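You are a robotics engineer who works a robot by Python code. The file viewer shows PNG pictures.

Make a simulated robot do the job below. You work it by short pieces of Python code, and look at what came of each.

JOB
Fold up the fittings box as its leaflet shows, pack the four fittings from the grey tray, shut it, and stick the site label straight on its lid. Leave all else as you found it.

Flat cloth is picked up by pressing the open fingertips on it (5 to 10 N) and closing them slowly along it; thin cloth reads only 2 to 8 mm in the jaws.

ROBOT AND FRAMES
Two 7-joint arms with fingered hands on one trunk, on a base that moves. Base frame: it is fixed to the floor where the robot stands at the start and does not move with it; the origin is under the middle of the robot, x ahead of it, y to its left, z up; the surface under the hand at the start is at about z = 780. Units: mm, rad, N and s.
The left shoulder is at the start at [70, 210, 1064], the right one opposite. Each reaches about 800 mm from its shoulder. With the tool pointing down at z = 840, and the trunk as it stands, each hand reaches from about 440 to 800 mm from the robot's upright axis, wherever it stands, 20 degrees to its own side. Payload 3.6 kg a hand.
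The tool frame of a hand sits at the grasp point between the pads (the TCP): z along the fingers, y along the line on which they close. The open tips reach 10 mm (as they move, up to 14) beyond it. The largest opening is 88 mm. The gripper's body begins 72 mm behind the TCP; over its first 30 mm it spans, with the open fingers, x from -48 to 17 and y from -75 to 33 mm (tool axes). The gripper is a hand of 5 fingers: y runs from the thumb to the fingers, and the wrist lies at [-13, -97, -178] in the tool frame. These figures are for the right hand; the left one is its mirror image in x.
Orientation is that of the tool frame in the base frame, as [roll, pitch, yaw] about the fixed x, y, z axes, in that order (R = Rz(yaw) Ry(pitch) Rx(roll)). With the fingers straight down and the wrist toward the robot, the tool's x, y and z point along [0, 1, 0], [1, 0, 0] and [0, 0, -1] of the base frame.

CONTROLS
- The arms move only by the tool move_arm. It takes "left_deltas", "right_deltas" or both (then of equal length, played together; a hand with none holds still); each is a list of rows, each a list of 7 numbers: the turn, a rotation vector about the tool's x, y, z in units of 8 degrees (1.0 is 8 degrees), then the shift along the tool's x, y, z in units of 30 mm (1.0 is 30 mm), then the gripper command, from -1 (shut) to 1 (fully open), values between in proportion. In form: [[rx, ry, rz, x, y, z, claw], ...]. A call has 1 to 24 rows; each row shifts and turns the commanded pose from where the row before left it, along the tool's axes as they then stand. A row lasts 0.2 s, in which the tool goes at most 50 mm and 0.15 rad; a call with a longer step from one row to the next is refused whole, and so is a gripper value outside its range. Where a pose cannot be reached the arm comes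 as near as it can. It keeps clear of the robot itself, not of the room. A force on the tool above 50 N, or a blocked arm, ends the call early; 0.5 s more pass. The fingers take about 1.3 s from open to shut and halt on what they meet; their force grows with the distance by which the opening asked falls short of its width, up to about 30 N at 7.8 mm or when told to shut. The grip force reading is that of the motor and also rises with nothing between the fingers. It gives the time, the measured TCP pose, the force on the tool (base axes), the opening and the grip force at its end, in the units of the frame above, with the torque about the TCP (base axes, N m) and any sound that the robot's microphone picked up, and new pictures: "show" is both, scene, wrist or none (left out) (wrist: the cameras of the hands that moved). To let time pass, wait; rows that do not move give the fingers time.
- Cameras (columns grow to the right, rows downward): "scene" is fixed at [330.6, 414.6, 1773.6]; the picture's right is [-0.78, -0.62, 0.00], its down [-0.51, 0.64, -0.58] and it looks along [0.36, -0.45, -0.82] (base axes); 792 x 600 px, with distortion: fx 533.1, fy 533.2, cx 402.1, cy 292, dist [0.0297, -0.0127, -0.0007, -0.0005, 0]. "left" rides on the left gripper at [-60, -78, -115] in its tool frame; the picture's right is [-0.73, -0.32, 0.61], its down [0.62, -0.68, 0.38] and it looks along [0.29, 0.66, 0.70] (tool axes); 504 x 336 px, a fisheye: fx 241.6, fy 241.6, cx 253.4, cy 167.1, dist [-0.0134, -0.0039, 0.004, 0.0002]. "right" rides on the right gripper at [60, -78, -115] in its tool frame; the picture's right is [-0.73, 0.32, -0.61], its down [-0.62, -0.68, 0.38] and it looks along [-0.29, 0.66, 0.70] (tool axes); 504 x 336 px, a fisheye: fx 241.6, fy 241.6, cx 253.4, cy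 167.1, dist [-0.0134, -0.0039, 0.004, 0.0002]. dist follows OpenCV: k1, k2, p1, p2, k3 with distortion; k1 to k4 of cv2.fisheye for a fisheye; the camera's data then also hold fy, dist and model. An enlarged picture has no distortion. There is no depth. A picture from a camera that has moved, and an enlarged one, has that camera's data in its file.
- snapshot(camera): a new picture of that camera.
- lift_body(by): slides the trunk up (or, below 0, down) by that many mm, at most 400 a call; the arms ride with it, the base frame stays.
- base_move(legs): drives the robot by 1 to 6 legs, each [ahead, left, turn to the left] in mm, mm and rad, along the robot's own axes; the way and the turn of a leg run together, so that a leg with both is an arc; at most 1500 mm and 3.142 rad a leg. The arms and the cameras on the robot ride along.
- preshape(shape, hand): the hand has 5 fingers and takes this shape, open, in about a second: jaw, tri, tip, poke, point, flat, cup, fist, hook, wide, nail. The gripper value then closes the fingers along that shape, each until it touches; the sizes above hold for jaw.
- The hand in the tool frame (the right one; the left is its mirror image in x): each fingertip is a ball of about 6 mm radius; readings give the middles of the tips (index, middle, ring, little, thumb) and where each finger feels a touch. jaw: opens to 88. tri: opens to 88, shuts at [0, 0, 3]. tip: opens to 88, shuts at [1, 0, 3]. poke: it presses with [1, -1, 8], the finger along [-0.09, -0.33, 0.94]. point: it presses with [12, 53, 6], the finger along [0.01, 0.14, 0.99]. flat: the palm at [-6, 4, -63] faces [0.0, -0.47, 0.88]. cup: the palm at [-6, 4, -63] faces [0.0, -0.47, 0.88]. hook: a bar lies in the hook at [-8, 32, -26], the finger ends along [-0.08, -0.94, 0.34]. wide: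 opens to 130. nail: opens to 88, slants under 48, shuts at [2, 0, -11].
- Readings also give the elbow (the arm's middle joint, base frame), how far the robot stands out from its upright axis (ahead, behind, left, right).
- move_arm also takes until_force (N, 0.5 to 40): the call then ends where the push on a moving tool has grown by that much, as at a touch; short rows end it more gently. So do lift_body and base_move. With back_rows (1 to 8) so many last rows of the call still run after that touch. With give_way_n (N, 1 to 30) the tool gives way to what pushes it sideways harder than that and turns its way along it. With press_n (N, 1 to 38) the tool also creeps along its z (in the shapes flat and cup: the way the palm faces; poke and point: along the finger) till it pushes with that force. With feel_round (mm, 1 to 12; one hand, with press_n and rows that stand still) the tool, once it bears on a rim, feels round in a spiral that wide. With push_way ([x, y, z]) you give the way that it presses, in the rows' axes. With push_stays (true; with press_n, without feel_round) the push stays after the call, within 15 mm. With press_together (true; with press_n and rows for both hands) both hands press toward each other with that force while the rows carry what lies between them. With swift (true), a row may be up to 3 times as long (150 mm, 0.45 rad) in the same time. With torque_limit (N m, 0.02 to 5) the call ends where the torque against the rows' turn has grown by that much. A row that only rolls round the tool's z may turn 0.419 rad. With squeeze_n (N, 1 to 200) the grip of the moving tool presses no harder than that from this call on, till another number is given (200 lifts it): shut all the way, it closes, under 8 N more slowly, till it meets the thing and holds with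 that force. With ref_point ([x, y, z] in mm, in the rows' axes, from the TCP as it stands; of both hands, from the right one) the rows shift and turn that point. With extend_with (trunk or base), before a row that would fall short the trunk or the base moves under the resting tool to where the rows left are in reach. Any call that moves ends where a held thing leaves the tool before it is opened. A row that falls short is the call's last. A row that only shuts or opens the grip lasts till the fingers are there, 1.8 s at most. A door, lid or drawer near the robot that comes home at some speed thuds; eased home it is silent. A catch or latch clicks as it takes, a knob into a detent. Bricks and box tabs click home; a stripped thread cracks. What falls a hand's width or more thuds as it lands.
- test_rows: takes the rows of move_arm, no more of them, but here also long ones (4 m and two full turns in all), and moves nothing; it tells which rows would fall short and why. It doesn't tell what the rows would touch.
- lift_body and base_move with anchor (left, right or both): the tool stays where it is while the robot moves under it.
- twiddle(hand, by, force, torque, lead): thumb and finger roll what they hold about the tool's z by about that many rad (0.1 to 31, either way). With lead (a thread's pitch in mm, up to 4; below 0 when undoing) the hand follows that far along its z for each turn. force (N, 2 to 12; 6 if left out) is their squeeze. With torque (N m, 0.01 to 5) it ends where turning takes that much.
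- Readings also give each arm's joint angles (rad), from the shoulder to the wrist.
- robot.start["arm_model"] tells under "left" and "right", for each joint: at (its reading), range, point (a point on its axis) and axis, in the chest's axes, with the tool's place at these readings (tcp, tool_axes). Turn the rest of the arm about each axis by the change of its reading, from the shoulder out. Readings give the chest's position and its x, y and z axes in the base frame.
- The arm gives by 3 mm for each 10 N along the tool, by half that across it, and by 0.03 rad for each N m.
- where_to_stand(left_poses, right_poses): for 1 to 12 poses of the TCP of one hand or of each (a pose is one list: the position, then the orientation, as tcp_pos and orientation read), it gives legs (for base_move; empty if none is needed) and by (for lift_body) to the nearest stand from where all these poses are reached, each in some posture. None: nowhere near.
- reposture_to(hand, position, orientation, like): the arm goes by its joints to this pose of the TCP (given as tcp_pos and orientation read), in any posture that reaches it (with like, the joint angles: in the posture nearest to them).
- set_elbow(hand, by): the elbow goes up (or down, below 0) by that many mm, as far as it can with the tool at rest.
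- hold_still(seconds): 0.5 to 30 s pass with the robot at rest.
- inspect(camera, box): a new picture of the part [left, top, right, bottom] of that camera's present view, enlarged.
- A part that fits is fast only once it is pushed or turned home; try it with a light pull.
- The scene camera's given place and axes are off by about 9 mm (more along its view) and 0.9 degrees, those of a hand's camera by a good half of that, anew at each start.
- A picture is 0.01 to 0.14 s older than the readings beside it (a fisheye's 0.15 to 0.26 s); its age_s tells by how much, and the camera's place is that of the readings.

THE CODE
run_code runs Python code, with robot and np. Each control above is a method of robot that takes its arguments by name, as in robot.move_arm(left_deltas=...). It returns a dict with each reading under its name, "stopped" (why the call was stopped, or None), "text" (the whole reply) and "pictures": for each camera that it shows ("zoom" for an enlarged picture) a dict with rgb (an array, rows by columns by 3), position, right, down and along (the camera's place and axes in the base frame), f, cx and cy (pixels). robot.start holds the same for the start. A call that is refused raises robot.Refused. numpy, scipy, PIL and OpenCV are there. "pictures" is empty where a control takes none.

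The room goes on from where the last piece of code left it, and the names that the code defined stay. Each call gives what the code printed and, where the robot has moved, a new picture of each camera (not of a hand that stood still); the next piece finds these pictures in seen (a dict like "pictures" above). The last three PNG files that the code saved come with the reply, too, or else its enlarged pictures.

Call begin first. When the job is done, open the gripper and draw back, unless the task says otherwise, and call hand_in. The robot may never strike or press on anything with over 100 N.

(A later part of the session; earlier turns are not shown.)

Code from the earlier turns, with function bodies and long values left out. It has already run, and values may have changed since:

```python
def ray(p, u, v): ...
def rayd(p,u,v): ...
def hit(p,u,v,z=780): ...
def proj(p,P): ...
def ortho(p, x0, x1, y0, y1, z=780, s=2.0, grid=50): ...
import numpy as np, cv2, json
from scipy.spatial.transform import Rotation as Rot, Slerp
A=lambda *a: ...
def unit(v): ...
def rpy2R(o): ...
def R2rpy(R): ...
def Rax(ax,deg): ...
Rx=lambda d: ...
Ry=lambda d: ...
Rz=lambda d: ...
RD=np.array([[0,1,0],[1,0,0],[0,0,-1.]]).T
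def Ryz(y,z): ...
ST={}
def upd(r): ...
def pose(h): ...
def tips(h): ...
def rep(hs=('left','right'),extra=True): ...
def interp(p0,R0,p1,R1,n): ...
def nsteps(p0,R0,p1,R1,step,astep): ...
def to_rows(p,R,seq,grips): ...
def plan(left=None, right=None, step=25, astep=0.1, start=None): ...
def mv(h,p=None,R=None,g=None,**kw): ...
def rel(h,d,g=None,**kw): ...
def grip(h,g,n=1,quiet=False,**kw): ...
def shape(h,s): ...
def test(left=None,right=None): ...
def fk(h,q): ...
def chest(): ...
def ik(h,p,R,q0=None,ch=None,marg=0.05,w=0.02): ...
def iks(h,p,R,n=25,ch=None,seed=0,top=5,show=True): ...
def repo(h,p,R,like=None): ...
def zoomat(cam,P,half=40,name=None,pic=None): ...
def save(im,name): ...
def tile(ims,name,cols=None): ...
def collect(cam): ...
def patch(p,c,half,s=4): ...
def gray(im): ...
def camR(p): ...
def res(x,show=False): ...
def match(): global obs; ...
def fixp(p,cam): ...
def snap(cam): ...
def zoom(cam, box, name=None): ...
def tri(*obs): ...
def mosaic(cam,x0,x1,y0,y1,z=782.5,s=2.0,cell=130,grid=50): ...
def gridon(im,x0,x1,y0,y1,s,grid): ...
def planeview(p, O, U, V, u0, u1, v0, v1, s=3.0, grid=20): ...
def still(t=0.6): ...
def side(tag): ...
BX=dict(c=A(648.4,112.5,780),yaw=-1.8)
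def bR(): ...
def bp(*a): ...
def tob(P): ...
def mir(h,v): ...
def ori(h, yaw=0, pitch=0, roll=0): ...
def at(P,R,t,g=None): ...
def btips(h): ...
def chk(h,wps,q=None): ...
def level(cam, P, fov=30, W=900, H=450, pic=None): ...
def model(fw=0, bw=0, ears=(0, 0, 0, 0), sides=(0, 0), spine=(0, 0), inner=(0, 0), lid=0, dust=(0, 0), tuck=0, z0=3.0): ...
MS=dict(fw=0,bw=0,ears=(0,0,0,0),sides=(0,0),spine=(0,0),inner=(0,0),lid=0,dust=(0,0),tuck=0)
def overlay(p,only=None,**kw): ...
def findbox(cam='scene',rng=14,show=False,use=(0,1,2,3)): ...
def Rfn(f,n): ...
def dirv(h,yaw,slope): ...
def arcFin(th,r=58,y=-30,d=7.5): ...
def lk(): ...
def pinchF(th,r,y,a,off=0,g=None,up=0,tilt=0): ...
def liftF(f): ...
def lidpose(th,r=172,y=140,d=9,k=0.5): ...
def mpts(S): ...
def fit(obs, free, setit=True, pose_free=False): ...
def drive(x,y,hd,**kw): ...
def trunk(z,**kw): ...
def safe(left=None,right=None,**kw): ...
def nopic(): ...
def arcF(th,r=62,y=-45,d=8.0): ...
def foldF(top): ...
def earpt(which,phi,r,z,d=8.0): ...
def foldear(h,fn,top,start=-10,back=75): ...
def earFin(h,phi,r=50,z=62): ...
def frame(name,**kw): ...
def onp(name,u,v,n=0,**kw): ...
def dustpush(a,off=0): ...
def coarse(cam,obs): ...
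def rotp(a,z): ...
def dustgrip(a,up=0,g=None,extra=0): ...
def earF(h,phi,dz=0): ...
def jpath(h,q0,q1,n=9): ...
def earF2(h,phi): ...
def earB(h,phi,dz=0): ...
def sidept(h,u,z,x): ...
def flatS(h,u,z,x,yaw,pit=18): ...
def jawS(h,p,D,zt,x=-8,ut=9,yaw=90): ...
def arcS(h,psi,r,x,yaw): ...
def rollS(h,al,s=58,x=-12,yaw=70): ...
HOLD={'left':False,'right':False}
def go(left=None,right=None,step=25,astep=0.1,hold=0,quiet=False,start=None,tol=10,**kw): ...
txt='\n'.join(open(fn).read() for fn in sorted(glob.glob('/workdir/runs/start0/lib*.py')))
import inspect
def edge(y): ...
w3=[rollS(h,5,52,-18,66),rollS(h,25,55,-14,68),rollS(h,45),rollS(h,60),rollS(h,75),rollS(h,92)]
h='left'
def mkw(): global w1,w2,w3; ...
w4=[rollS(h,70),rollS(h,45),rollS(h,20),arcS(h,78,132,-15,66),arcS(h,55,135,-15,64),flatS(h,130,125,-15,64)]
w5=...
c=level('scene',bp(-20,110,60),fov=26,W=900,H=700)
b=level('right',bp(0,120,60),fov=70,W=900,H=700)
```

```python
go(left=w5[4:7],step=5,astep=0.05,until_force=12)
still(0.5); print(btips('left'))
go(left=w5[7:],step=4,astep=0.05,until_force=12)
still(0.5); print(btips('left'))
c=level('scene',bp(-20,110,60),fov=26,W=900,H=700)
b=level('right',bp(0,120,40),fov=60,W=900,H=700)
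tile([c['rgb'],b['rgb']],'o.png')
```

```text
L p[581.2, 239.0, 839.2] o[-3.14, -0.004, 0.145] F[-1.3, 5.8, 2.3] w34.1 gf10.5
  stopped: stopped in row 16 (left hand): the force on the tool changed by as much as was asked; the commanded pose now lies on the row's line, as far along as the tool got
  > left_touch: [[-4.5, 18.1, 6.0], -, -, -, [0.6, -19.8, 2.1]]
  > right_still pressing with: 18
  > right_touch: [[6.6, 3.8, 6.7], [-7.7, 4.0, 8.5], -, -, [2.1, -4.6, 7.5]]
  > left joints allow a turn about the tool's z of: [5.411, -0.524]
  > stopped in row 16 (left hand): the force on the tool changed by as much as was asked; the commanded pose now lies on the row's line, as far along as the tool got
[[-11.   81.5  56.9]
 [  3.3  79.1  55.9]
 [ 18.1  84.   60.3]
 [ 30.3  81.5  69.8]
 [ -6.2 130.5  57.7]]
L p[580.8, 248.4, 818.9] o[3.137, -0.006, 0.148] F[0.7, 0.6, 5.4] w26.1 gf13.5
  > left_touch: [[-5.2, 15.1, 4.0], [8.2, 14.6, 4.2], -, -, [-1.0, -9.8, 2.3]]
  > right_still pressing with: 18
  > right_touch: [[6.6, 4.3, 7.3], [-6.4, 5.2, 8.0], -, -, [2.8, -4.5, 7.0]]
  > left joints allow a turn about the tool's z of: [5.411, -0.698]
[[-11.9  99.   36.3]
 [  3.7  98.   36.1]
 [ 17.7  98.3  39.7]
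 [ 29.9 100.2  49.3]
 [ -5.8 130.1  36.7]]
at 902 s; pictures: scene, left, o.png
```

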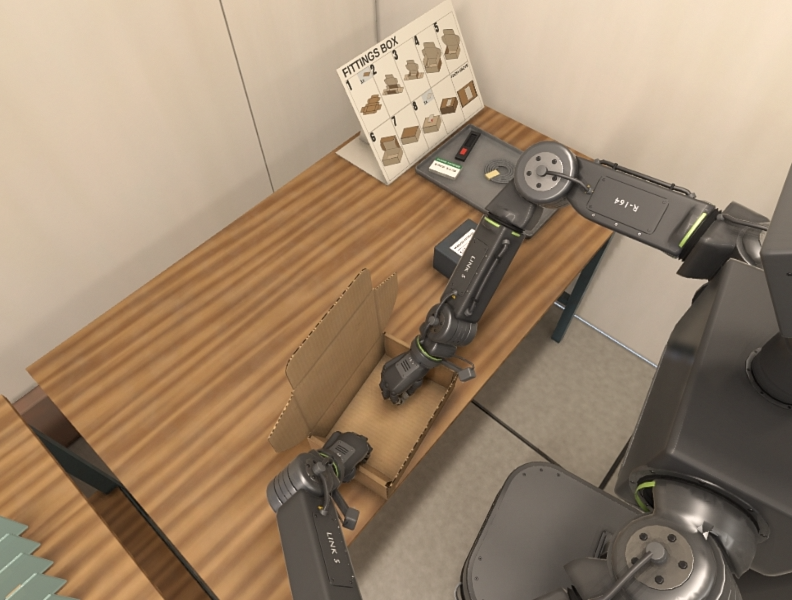

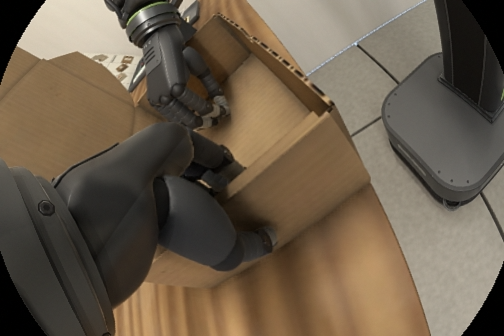

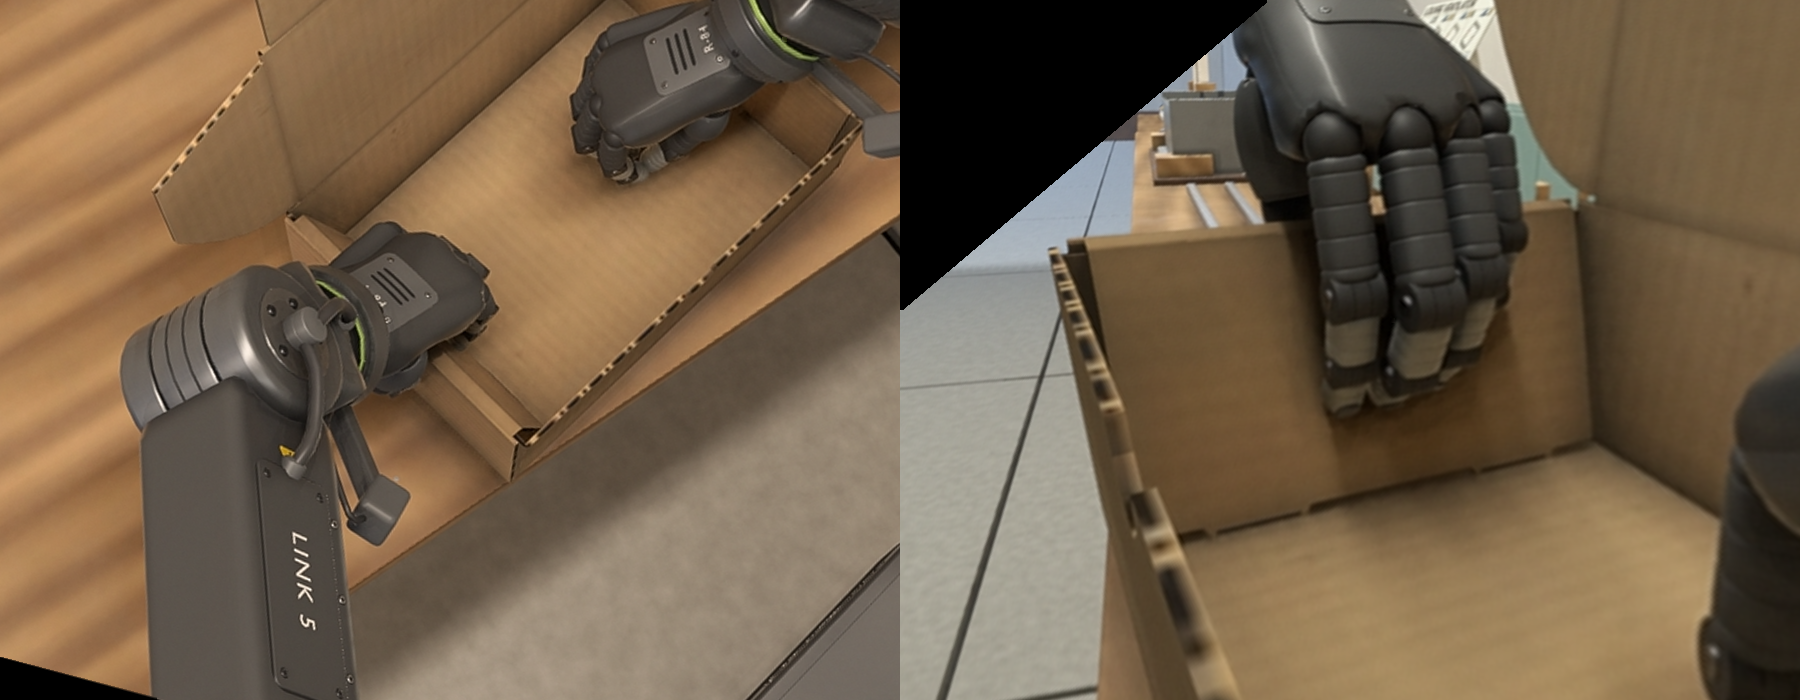

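```python
R=ori(h,90)
HOLD['left']=True
go(left=[(sidept(h,-6,40.5,-8),R,20/44-1)],step=2,squeeze_n=32)
go(left=[(sidept(h,-4,40.5,-8),R,12/44-1)],step=1,squeeze_n=32)
grip('left',-1,n=4,squeeze_n=32)
still(0.5); print(btips('left'))
b=level('right',bp(0,120,30),fov=50,W=900,H=600)
tile([b['rgb']],'o.png')
```

```text
L p[578.9, 247.3, 819.8] o[3.141, 0.004, 0.14] F[4.9, -0.4, 4.0] w22.0 gf8.8
  > left_touch: [[-4.8, 14.0, 3.7], [9.6, 14.1, 4.3], [23.0, 13.2, 2.0], -, [0.4, -9.1, 2.5]]
  > right_still pressing with: 18
  > right_touch: [[8.1, 3.7, 6.8], [-7.0, 4.6, 8.0], -, -, [2.4, -4.8, 7.3]]
  > left joints allow a turn about the tool's z of: [5.411, -0.698]
L p[578.5, 250.0, 820.6] o[3.139, 0.005, 0.138] F[3.7, -8.6, 2.4] w18.4 gf25.1
  > left_touch: [[-4.8, 14.0, 3.8], [10.2, 13.9, 4.6], [22.8, 13.2, 1.0], [36.3, 10.1, -8.3], [0.8, -7.9, 0.8]]
  > right_still pressing with: 18
  > right_touch: [[6.7, 4.5, 7.2], [-7.2, 5.1, 8.4], -, -, [2.8, -3.4, 6.9]]
  > left joints allow a turn about the tool's z of: [5.411, -0.698]
L p[577.3, 252.2, 818.5] o[-3.139, 0.005, 0.144] F[4.4, -3.2, 2.0] w16.9 gf30.2
  > left_mean force: [4.08, -5.81, 2.0]
  > left_touch: [[-9.0, 11.9, 3.2], [8.7, 12.0, 2.9], [23.9, 10.4, -0.1], -, [-0.9, -5.6, 1.0]]
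  > right_mean force: [-1.26, 2.74, 17.54]
  > right_still pressing with: 18
  > right_touch: [[7.0, 4.1, 7.5], [-7.3, 3.7, 7.9], -, -, [3.3, -4.5, 6.8]]
  > left joints allow a turn about the tool's z of: [5.411, -0.698]
[[-12.6 107.3  36.8]
 [ -1.  106.1  36.6]
 [ 13.  106.6  39.6]
 [ 25.8 107.1  48.3]
 [ -9.1 129.3  38.1]]
at 907 s; pictures: scene, left, o.png
```

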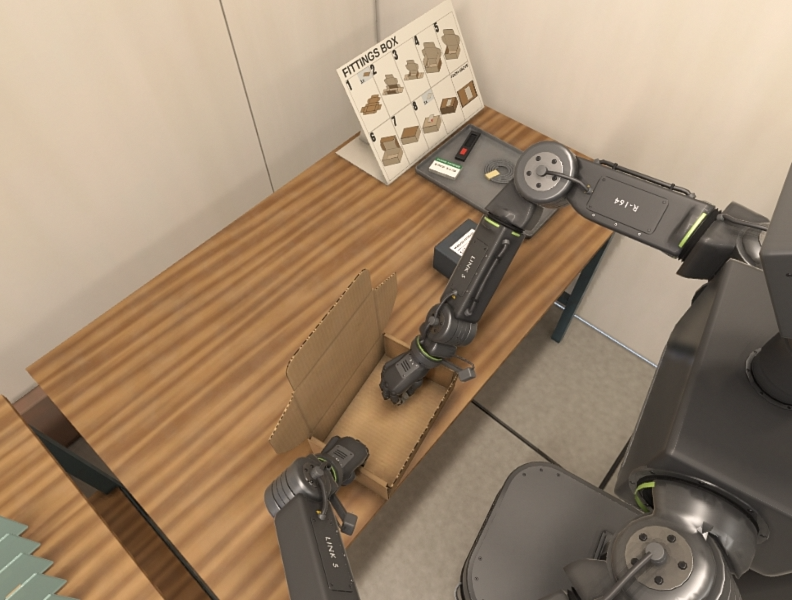

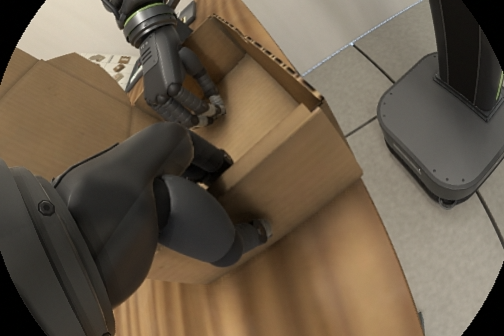

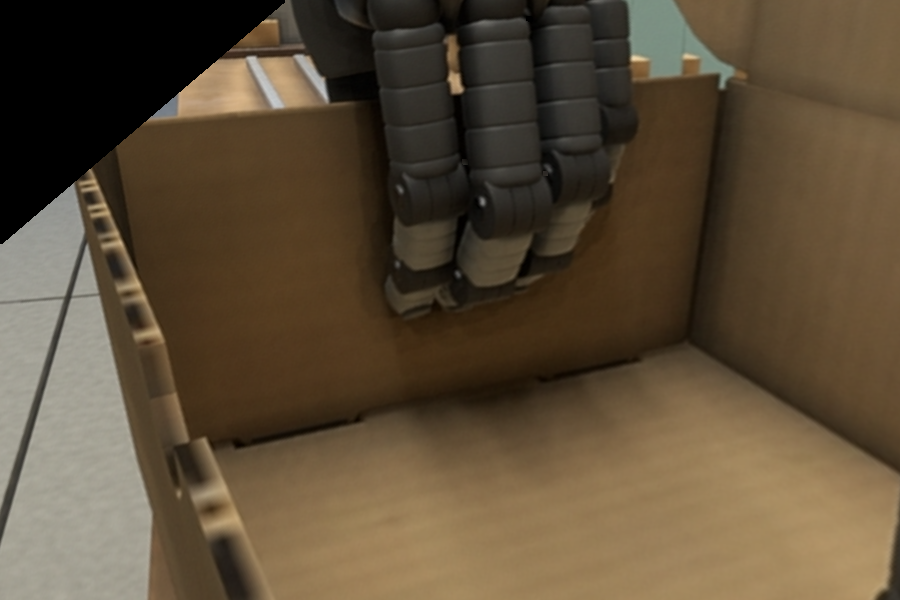

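```python
print(ST['text'][-600:])
b1=level('right',bp(-42,116,3),fov=16,W=800,H=500); b2=level('right',bp(42,116,3),fov=16,W=800,H=500)
for b_,x in((b1,-42),(b2,42)):
    for y in (110,114.6,117.3):
        uv=proj(b_,[bp(x-22,y,3),bp(x-16,y,3)]); cv2.line(b_['rgb'],tuple(uv[0].astype(int)),tuple(uv[1].astype(int)),(0,255,255),1)
tile([b1['rgb'],b2['rgb']],'o.png')
```

```text
.2
right_gripper_force: 2.6
right_shape: jaw
right_fingertips: [[6.0, 4.8, 1.5], [-10.0, 7.0, 2.7], [-23.9, 9.8, 0.4], [-35.3, 11.2, -10.5], [0.1, -3.6, -0.4]]
right_touch: [[6.7, 3.5, 7.2], [-6.8, 5.3, 7.8], -, -, [2.6, -4.5, 6.8]]
right_joint angles: [1.569, 0.222, -2.367, 1.644, 0.476, -0.312, 1.36]
right_elbow: [554.4, -217.8, 1175.3]
trunk travel left (down, up): [-734.0, 206.0]
robot x, y, heading: [147.3, -13.8, 0.144]
stands out: [527.0, 267.0, 514.0, 328.0]
chest position: [148.4, -14.7, 1198.7]
chest axes: [[0.9895, 0.1445, -0.0007], [-0.1445, 0.9895, -0.0006], [0.0006, 0.0006, 1.0]]
at 907 s; pictures: o.png
```

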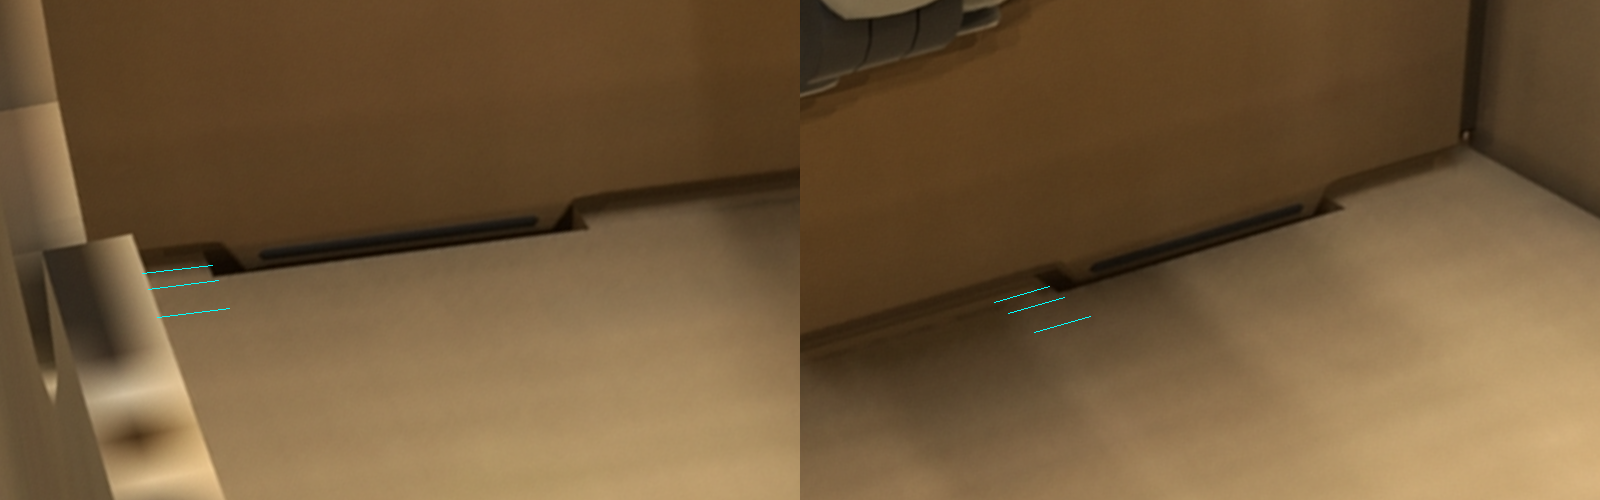

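```python
HOLD['left']=False
P,R=pose('left')
grip('left',0.0,n=3)
still(0.6)
print([l for l in ST['text'].split('\n') if 'hear' in l or 'sound' in l])
b1=level('right',bp(-42,116,3),fov=16,W=800,H=500); b2=level('right',bp(42,116,3),fov=16,W=800,H=500)
b=level('right',bp(0,120,30),fov=50,W=800,H=500); c=level('scene',bp(0,110,60),fov=18,W=800,H=500)
tile([b1['rgb'],b2['rgb'],b['rgb'],c['rgb']],'o.png',2)
```

```text
L p[576.4, 252.8, 818.5] o[-3.135, -0.001, 0.14] F[0.2, 0.0, 1.0] w43.4 gf0.1
  > left_mean force: [-0.13, 0.24, -0.2]
  > right_mean force: [-1.24, 0.37, 18.29]
  > right_still pressing with: 18
  > right_touch: [[7.2, 4.3, 7.8], [-8.4, 4.4, 8.5], -, -, [3.0, -4.7, 6.9]]
  > left joints allow a turn about the tool's z of: [5.411, -0.698]
  > heard: click, click
[]
at 910 s; pictures: scene, left, o.png
```

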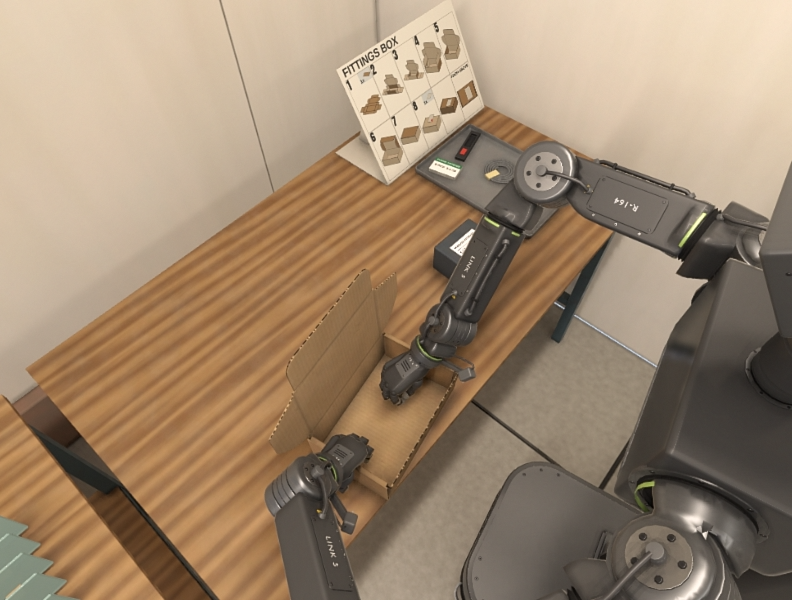

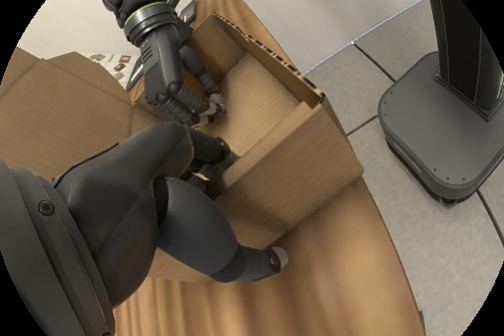

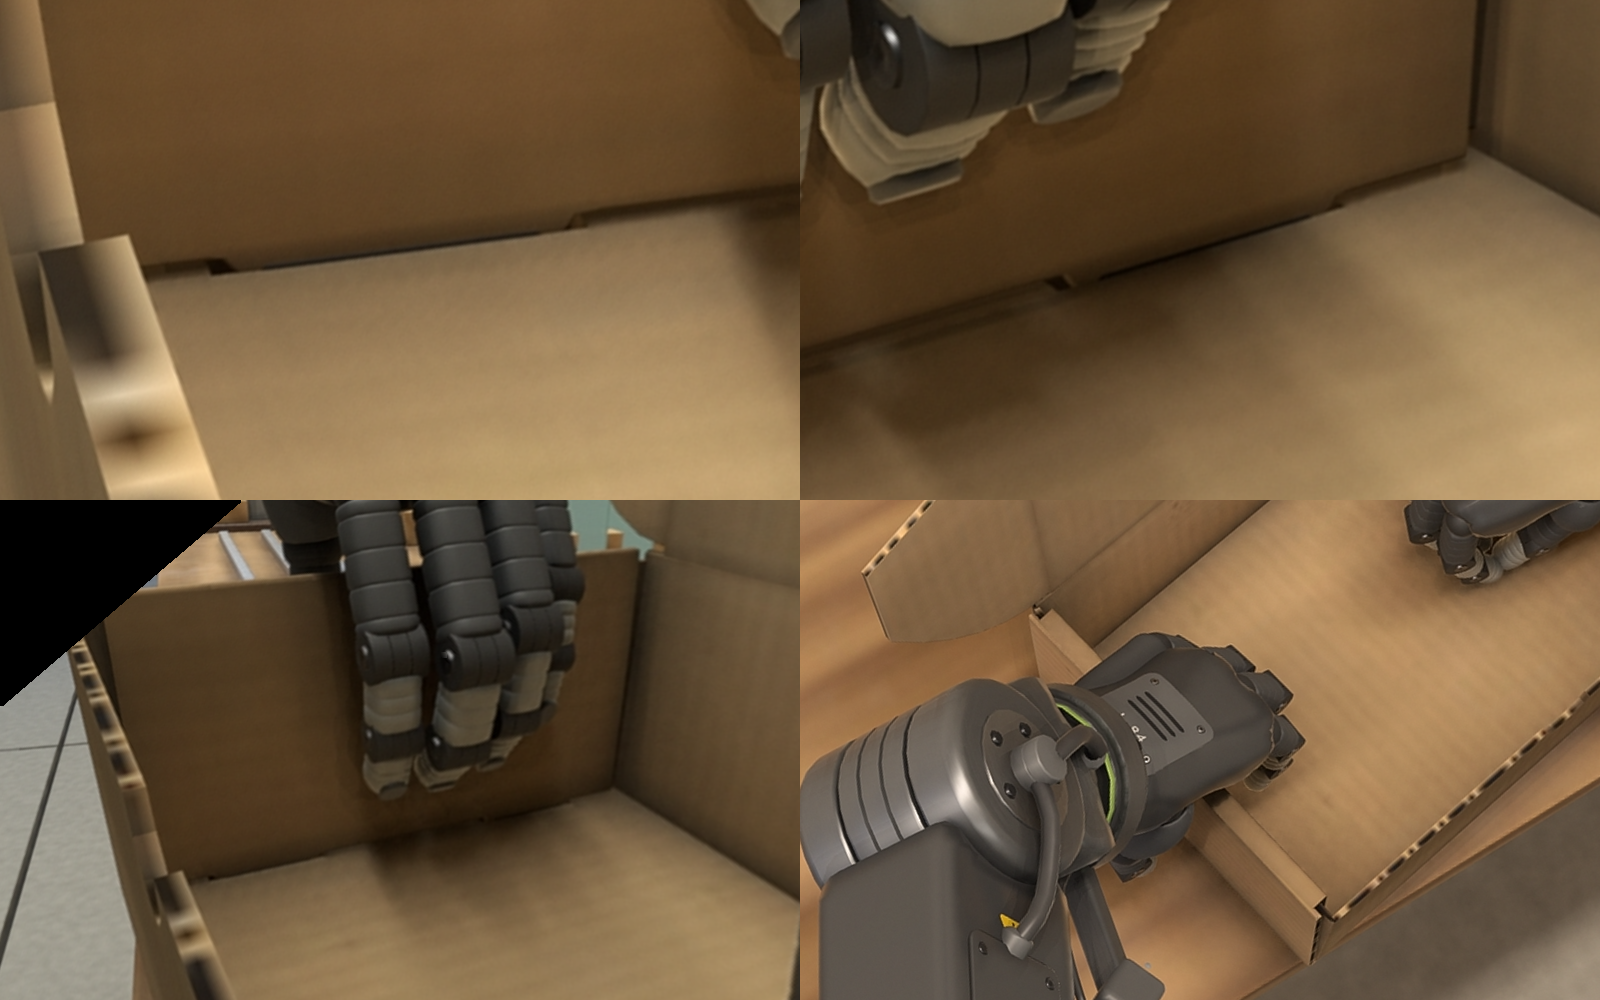

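```python
MS['sides']=[90,90]; MS['spine']=[90,90]; MS['inner']=[90,90]
P,R=pose('left'); go(left=[(P+A(0,0,85),R,0.0)],step=10,quiet=True)
P,R=pose('right'); go(right=[(P+A(0,0,115),R,-0.85)],step=10,quiet=True)
def oriW(h,yaw=0,pitch=0,roll=0,base=0):
    s=1 if h=='right' else -1
    return Rz(base+s*yaw)@Ry(-pitch)@Rx(s*roll)@RD
RL=oriW('left',15,35); RR=oriW('right',15,35)
wl=[(A(490,250,910),RL,-0.85),(A(480,235,815),RL,-0.85),(A(545,235,812),RL,-0.85)]
wr=[(A(500,30,910),RR,-0.85),(A(485,35,815),RR,-0.85),(A(545,35,812),RR,-0.85)]
chk('left',wl); chk('right',wr); print(test(left=wl,right=wr))
still(0.5)
c=level('scene',bp(0,0,60),fov=26,W=1000,H=900); save(overlay(c),'o.png')
```

```text
[0.61, 1.48, -1.57, 2.42, -0.95, -0.72, 1.98] err 0.0 0.0 marg 0.1 elb [ 176.  509. 1160.] wr [ 318.  309. 1000.]
[0.48, 1.24, -1.64, 2.14, -1.2, -0.83, 2.12] err 0.0 0.0 marg 0.37 elb [ 202.  491. 1094.] wr [308. 294. 905.]
[0.59, 1.14, -1.59, 2.01, -1.05, -0.71, 2.09] err 0.0 0.0 marg 0.5 elb [ 233.  481. 1079.] wr [373. 294. 902.]
[0.07, 0.42, -1.21, 2.34, -0.91, -1.36, 1.09] err 0.1 0.0 marg 0.05 elb [ 291. -308.  919.] wr [ 328.  -29. 1000.]
[0.02, 0.44, -1.28, 2.04, -1.08, -1.23, 1.4] err 0.0 0.0 marg 0.18 elb [ 276. -314.  919.] wr [313. -24. 905.]
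[0.13, 0.44, -1.2, 1.97, -0.94, -1.15, 1.39] err 0.0 0.0 marg 0.27 elb [ 309. -309.  922.] wr [373. -24. 902.]
every row is in reach
left fingertips at the last pose, as now bent (base frame): [[567.0, 224.0, 826.0], [572.0, 237.0, 826.0], [573.0, 251.0, 829.0], [572.0, 265.0, 838.0], [523.0, 241.0, 794.0]]
right fingertips at the last pose, as now bent (base frame): [[553.0, 43.0, 815.0], [557.0, 30.0, 815.0], [560.0, 16.0, 818.0], [558.0, 2.0, 827.0], [540.0, 35.0, 804.0]]
at 917 s; pictures: scene, right, left, o.png
```

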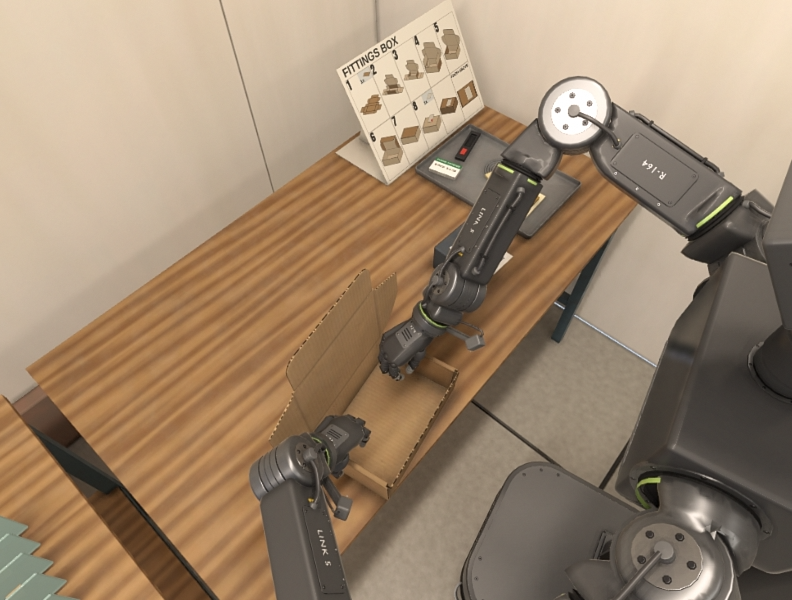

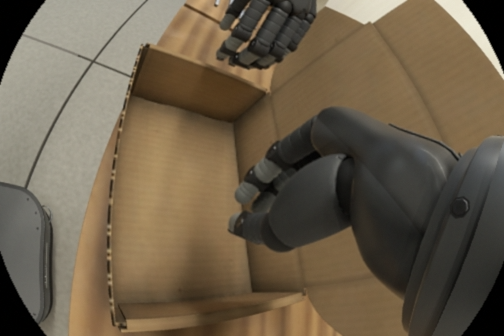

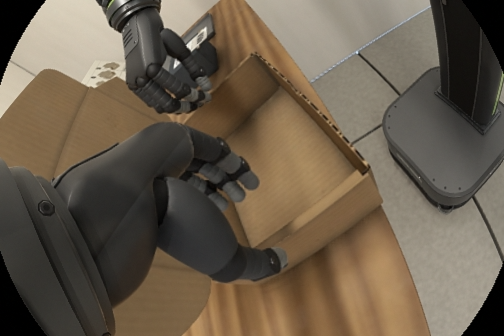

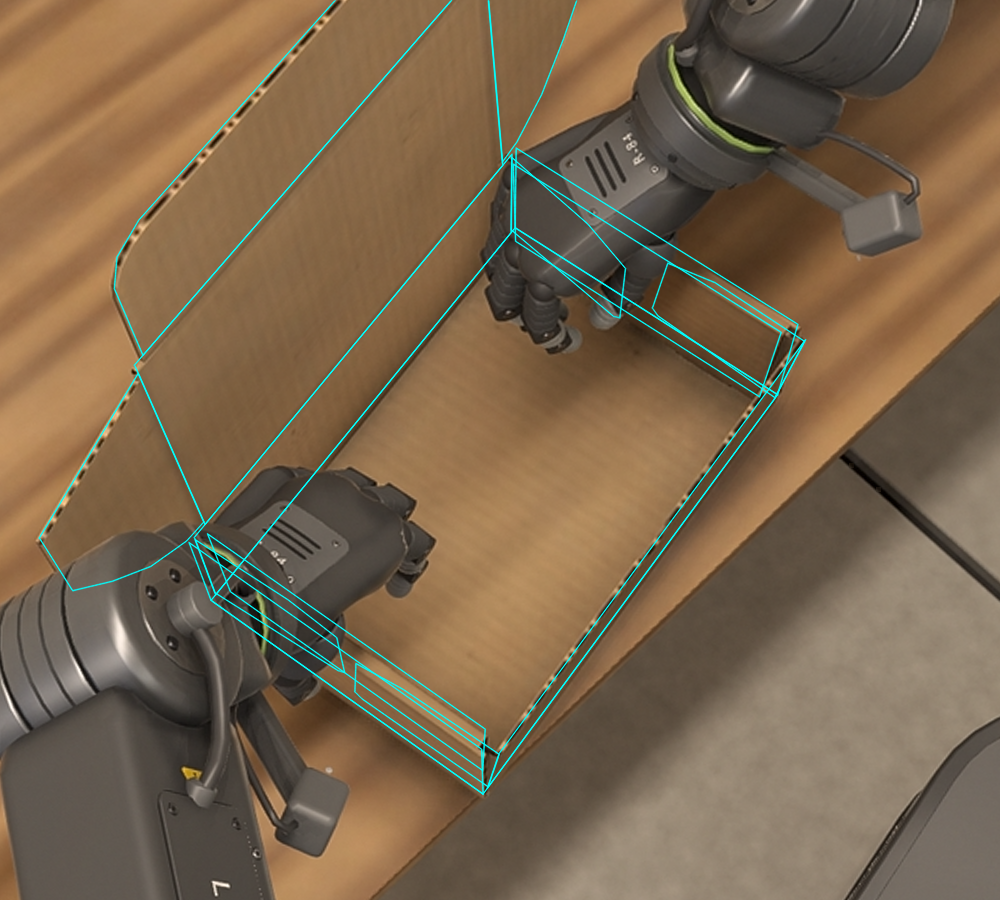

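```python
drive(20,100,0)
print(pose('left')[0],pose('right')[0])
wl=[(A(470,250,905),RL,-0.85),(A(470,235,815),RL,-0.85)]
wr=[(A(480,35,905),RR,-0.85),(A(470,35,815),RR,-0.85)]
chk('left',wl); chk('right',wr)
safe(left=wl,right=wr)
print(np.round(ST['left_joint angles'],2), np.round(ST['right_joint angles'],2))
go(left=[(A(540,235,812),RL,-0.85)],right=[(A(540,35,812),RR,-0.85)],step=5,until_force=5)
go(left=[(A(500,235,815),RL,-0.85)],right=[(A(500,35,815),RR,-0.85)],quiet=True)
still(0.5)
BX['c']=A(640,134,780.); BX['yaw']=0
c=level('scene',bp(0,0,60),fov=26,W=1000,H=900); save(overlay(c),'o.png')
```

```text
base [18.2, 92.4, -0.003] None
[481.9 299.8 903.8] [482.6 128.7 905.6]
[0.66, 1.1, -1.43, 2.29, -0.53, -0.96, 1.63] err 0.0 0.0 marg 0.22 elb [ 191.  568. 1079.] wr [298. 309. 995.]
[0.54, 0.93, -1.48, 2.01, -0.79, -0.91, 1.8] err 0.0 0.0 marg 0.5 elb [ 195.  537. 1031.] wr [298. 294. 905.]
[1.3, 0.68, -2.13, 2.21, -0.39, -1.36, 1.94] err 0.0 0.0 marg 0.05 elb [ 329. -285. 1127.] wr [308. -24. 995.]
[1.12, 0.58, -2.19, 1.97, -0.57, -1.34, 2.08] err 0.0 0.0 marg 0.07 elb [ 322. -261. 1076.] wr [298. -24. 905.]
L p[468.1, 234.3, 815.9] o[2.535, -0.004, 1.309] F[-0.4, 0.0, 0.5] w6.8 gf0.0
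R p[471.3, 33.1, 813.7] o[2.531, -0.006, 1.832] F[-1.2, 0.4, 0.1] w6.8 gf0.0
  > left joints allow a turn about the tool's z of: [4.538, 0.0]
  > right joints allow a turn about the tool's z of: [1.396, -4.712]
[-0.37 -0.02 -0.03  2.02 -2.63  0.46  2.57] [ 0.87  0.68 -1.88  1.96 -0.66 -1.21  1.89]
L p[542.4, 235.5, 809.4] o[2.528, 0.003, 1.307] F[-0.3, 1.0, 0.7] w6.8 gf0.1
R p[539.0, 34.5, 812.5] o[2.53, 0.002, 1.831] F[-0.4, 0.5, 0.2] w6.8 gf0.1
  > left joints allow a turn about the tool's z of: [4.887, 0.0]
  > right joints allow a turn about the tool's z of: [1.396, -4.887]
at 929 s; pictures: scene, right, left, o.png
```

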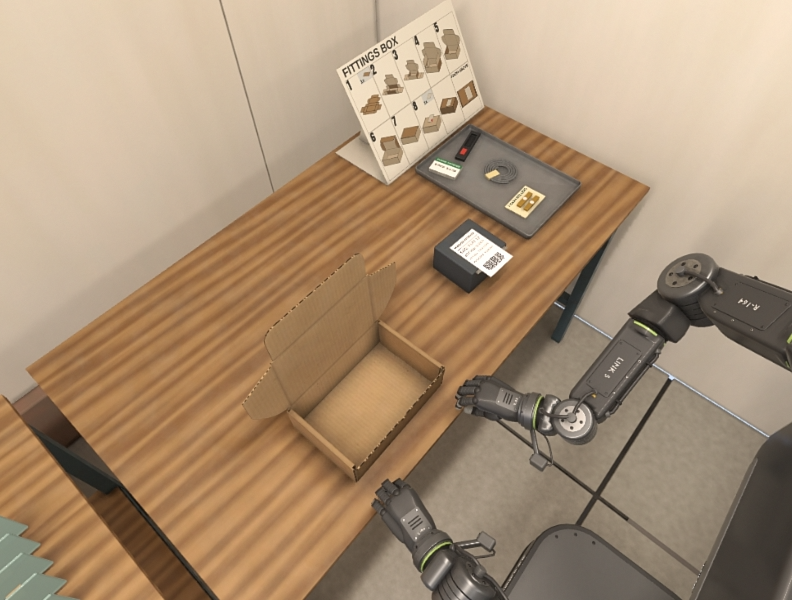

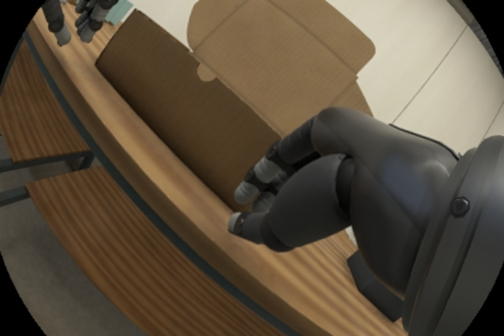

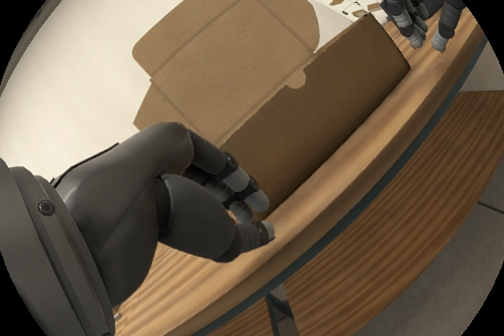

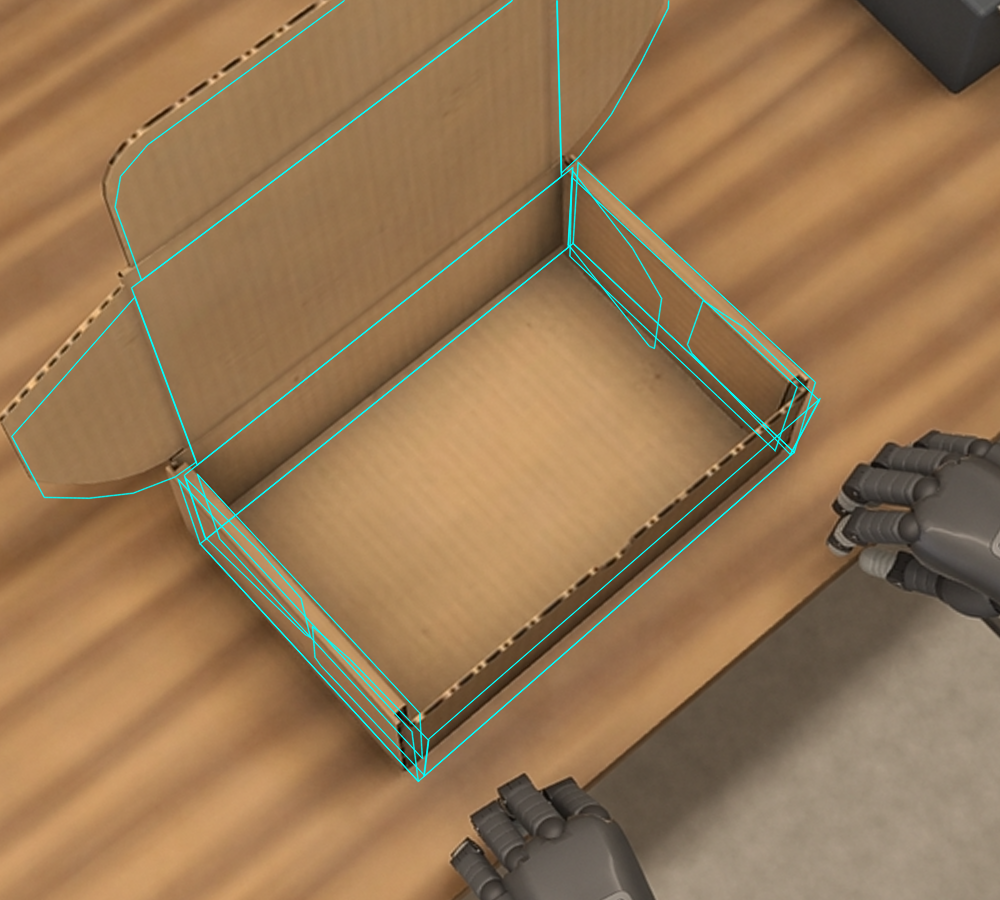

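```python
fit([(c,413,721,'front',1),(c,811,388,'front',2),(c,123,274,'lid',2),(c,1,420,'dL',5),(c,172,462,'back',2),(c,567,160,'back',1)],['fw','lid'],pose_free=True)
print(BX)
t=level('scene',A(830,-570,790),fov=18,W=1300,H=900); save(t['rgb'],'t.png')
m=mosaic('scene',590,1040,-760,-400,z=790,s=2.5); save(m,'m.png')
```

```text
{'fw': 86.1, 'lid': -3.0, 'dx': 6.7, 'dy': -0.5, 'dyaw': -0.6} res [1.1 1.4 0.3 0.4 1.5 0.7]
{'c': array([646.71, 133.54, 780.  ]), 'yaw': np.float64(-0.6199750721705817)}
at 929 s; pictures: t.png, m.png
```

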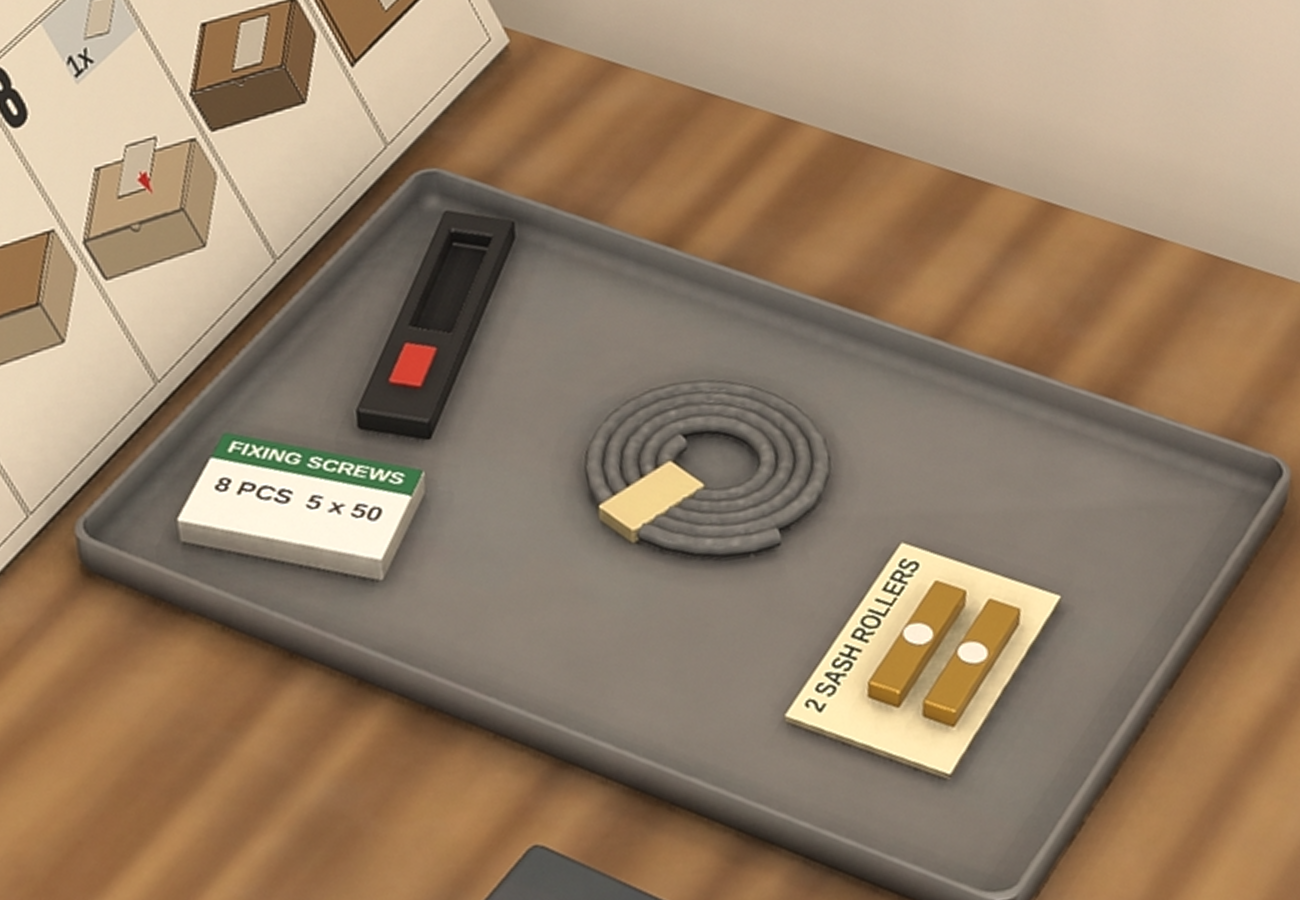

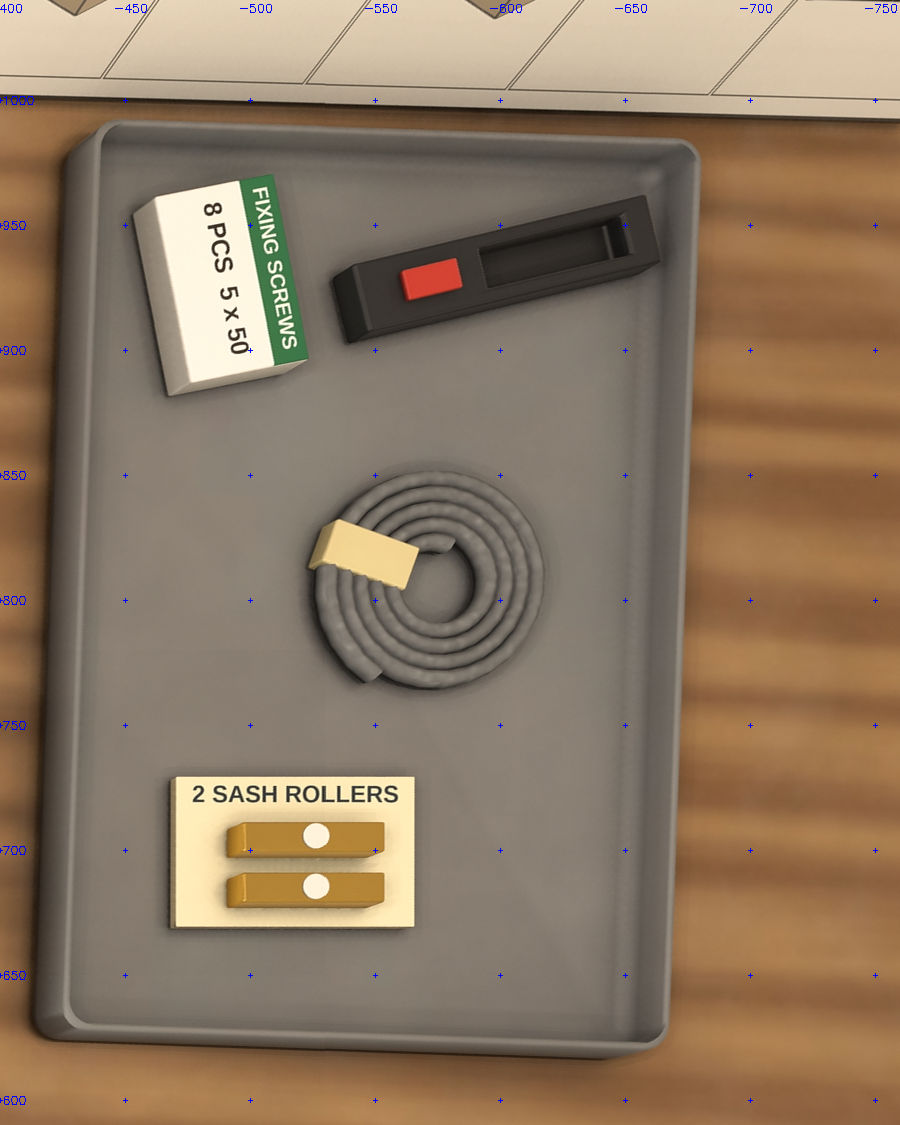

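```python
print(ST['chest position'], ST['robot x, y, heading'])
i=txt.find('def ik('); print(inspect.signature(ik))
def chs(x,y,z,hd=0): return (A(x,y,z),Rz(hd))
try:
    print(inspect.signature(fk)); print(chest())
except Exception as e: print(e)
poses=[(A(935,-595,790),oriW('right',12)),(A(925,-487,790),oriW('right',10)),(A(808,-570,790),oriW('right',0)),(A(698,-518,790),oriW('right',0)),(A(660,150,800),oriW('right',70)),(A(660,90,800),oriW('right',70)),(A(650,130,920),oriW('right',70))]
r=robot.where_to_stand(right_poses=[[*map(float,p),*map(float,Rot.from_matrix(R).as_euler('xyz'))] for p,R in poses]); print(r['text'])
o=iks('left',A(18+130,92+450,790),oriW('left',0),n=25)
```

```text
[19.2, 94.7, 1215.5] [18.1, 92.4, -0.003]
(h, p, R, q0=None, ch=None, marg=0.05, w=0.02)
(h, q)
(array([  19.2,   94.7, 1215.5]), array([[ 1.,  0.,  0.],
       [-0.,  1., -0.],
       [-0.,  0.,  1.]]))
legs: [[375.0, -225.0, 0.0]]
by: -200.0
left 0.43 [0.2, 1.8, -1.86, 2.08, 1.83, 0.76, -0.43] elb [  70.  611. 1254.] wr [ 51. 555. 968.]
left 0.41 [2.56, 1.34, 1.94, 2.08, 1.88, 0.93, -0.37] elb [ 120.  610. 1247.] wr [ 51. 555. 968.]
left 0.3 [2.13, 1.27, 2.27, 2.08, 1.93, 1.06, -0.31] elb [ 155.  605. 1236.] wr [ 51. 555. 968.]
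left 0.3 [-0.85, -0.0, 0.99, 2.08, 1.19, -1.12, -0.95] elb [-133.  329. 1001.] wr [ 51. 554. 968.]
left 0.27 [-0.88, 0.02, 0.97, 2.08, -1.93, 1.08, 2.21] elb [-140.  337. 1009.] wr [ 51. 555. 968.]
at 929 s; pictures: scene
```

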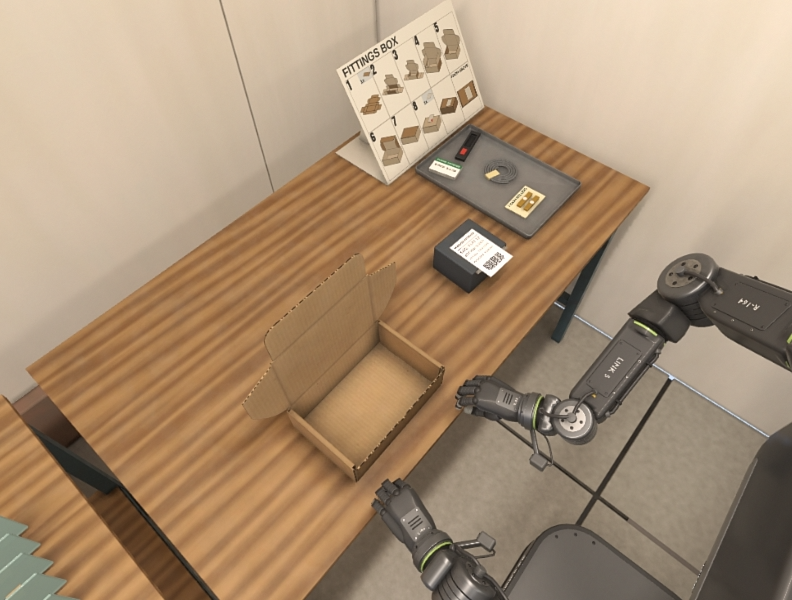

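```python
safe(left=[(A(400,400,830),oriW('left',10,25),-0.85)],right=[(A(440,-130,960),oriW('right',10,15),-0.85)],quiet=True)
PK=A(18+130,92+370,560); RK=oriW('left',0,0)
o=iks('left',PK,RK,n=30)
q0=A(ST['left_joint angles']); print(np.round(q0,2), np.round(ST['right_joint angles'],2))
def wpath(h,q0,q1,n=7): return np.round([fk(h,q0+(q1-q0)*t)[0] for t in np.linspace(0,1,n)])
for m,q,P in o[:3]: print(np.round(bp(0,0,0)+jpath('left',q0,q,6)@bR().T).tolist())
```

```text
left 0.77 [-0.33, 0.96, -1.17, 1.34, 1.81, 0.64, -0.58] elb [  33.  542. 1022.] wr [ 51. 475. 738.]
left 0.65 [-0.12, 0.99, -1.5, 1.34, 1.92, 0.76, -0.52] elb [  65.  547. 1021.] wr [ 51. 475. 738.]
left 0.46 [-0.41, 0.93, -1.03, 1.34, -1.38, -0.58, 2.54] elb [  19.  538. 1022.] wr [ 51. 475. 738.]
left 0.45 [-0.67, 0.05, 0.51, 1.34, -1.69, 0.51, 1.6] elb [-83. 335. 957.] wr [ 51. 475. 738.]
left 0.45 [-0.67, 0.05, 0.51, 1.34, 1.46, -0.51, -1.54] elb [-83. 335. 957.] wr [ 51. 474. 738.]
[-0.56  0.24  0.35  2.17 -2.31  0.67  2.62] [ 1.31  1.4  -1.77  2.48  0.25 -0.95  1.38]
[[398.0, 399.0, 833.0], [378.0, 250.0, 825.0], [344.0, 191.0, 828.0], [326.0, 209.0, 775.0], [275.0, 298.0, 657.0], [148.0, 462.0, 560.0]]
[[398.0, 399.0, 833.0], [377.0, 221.0, 835.0], [331.0, 148.0, 848.0], [312.0, 162.0, 797.0], [270.0, 259.0, 665.0], [148.0, 462.0, 560.0]]
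[[398.0, 399.0, 833.0], [406.0, 325.0, 790.0], [377.0, 282.0, 731.0], [318.0, 285.0, 660.0], [237.0, 344.0, 594.0], [148.0, 462.0, 560.0]]
at 932 s; pictures: scene, right, left
```

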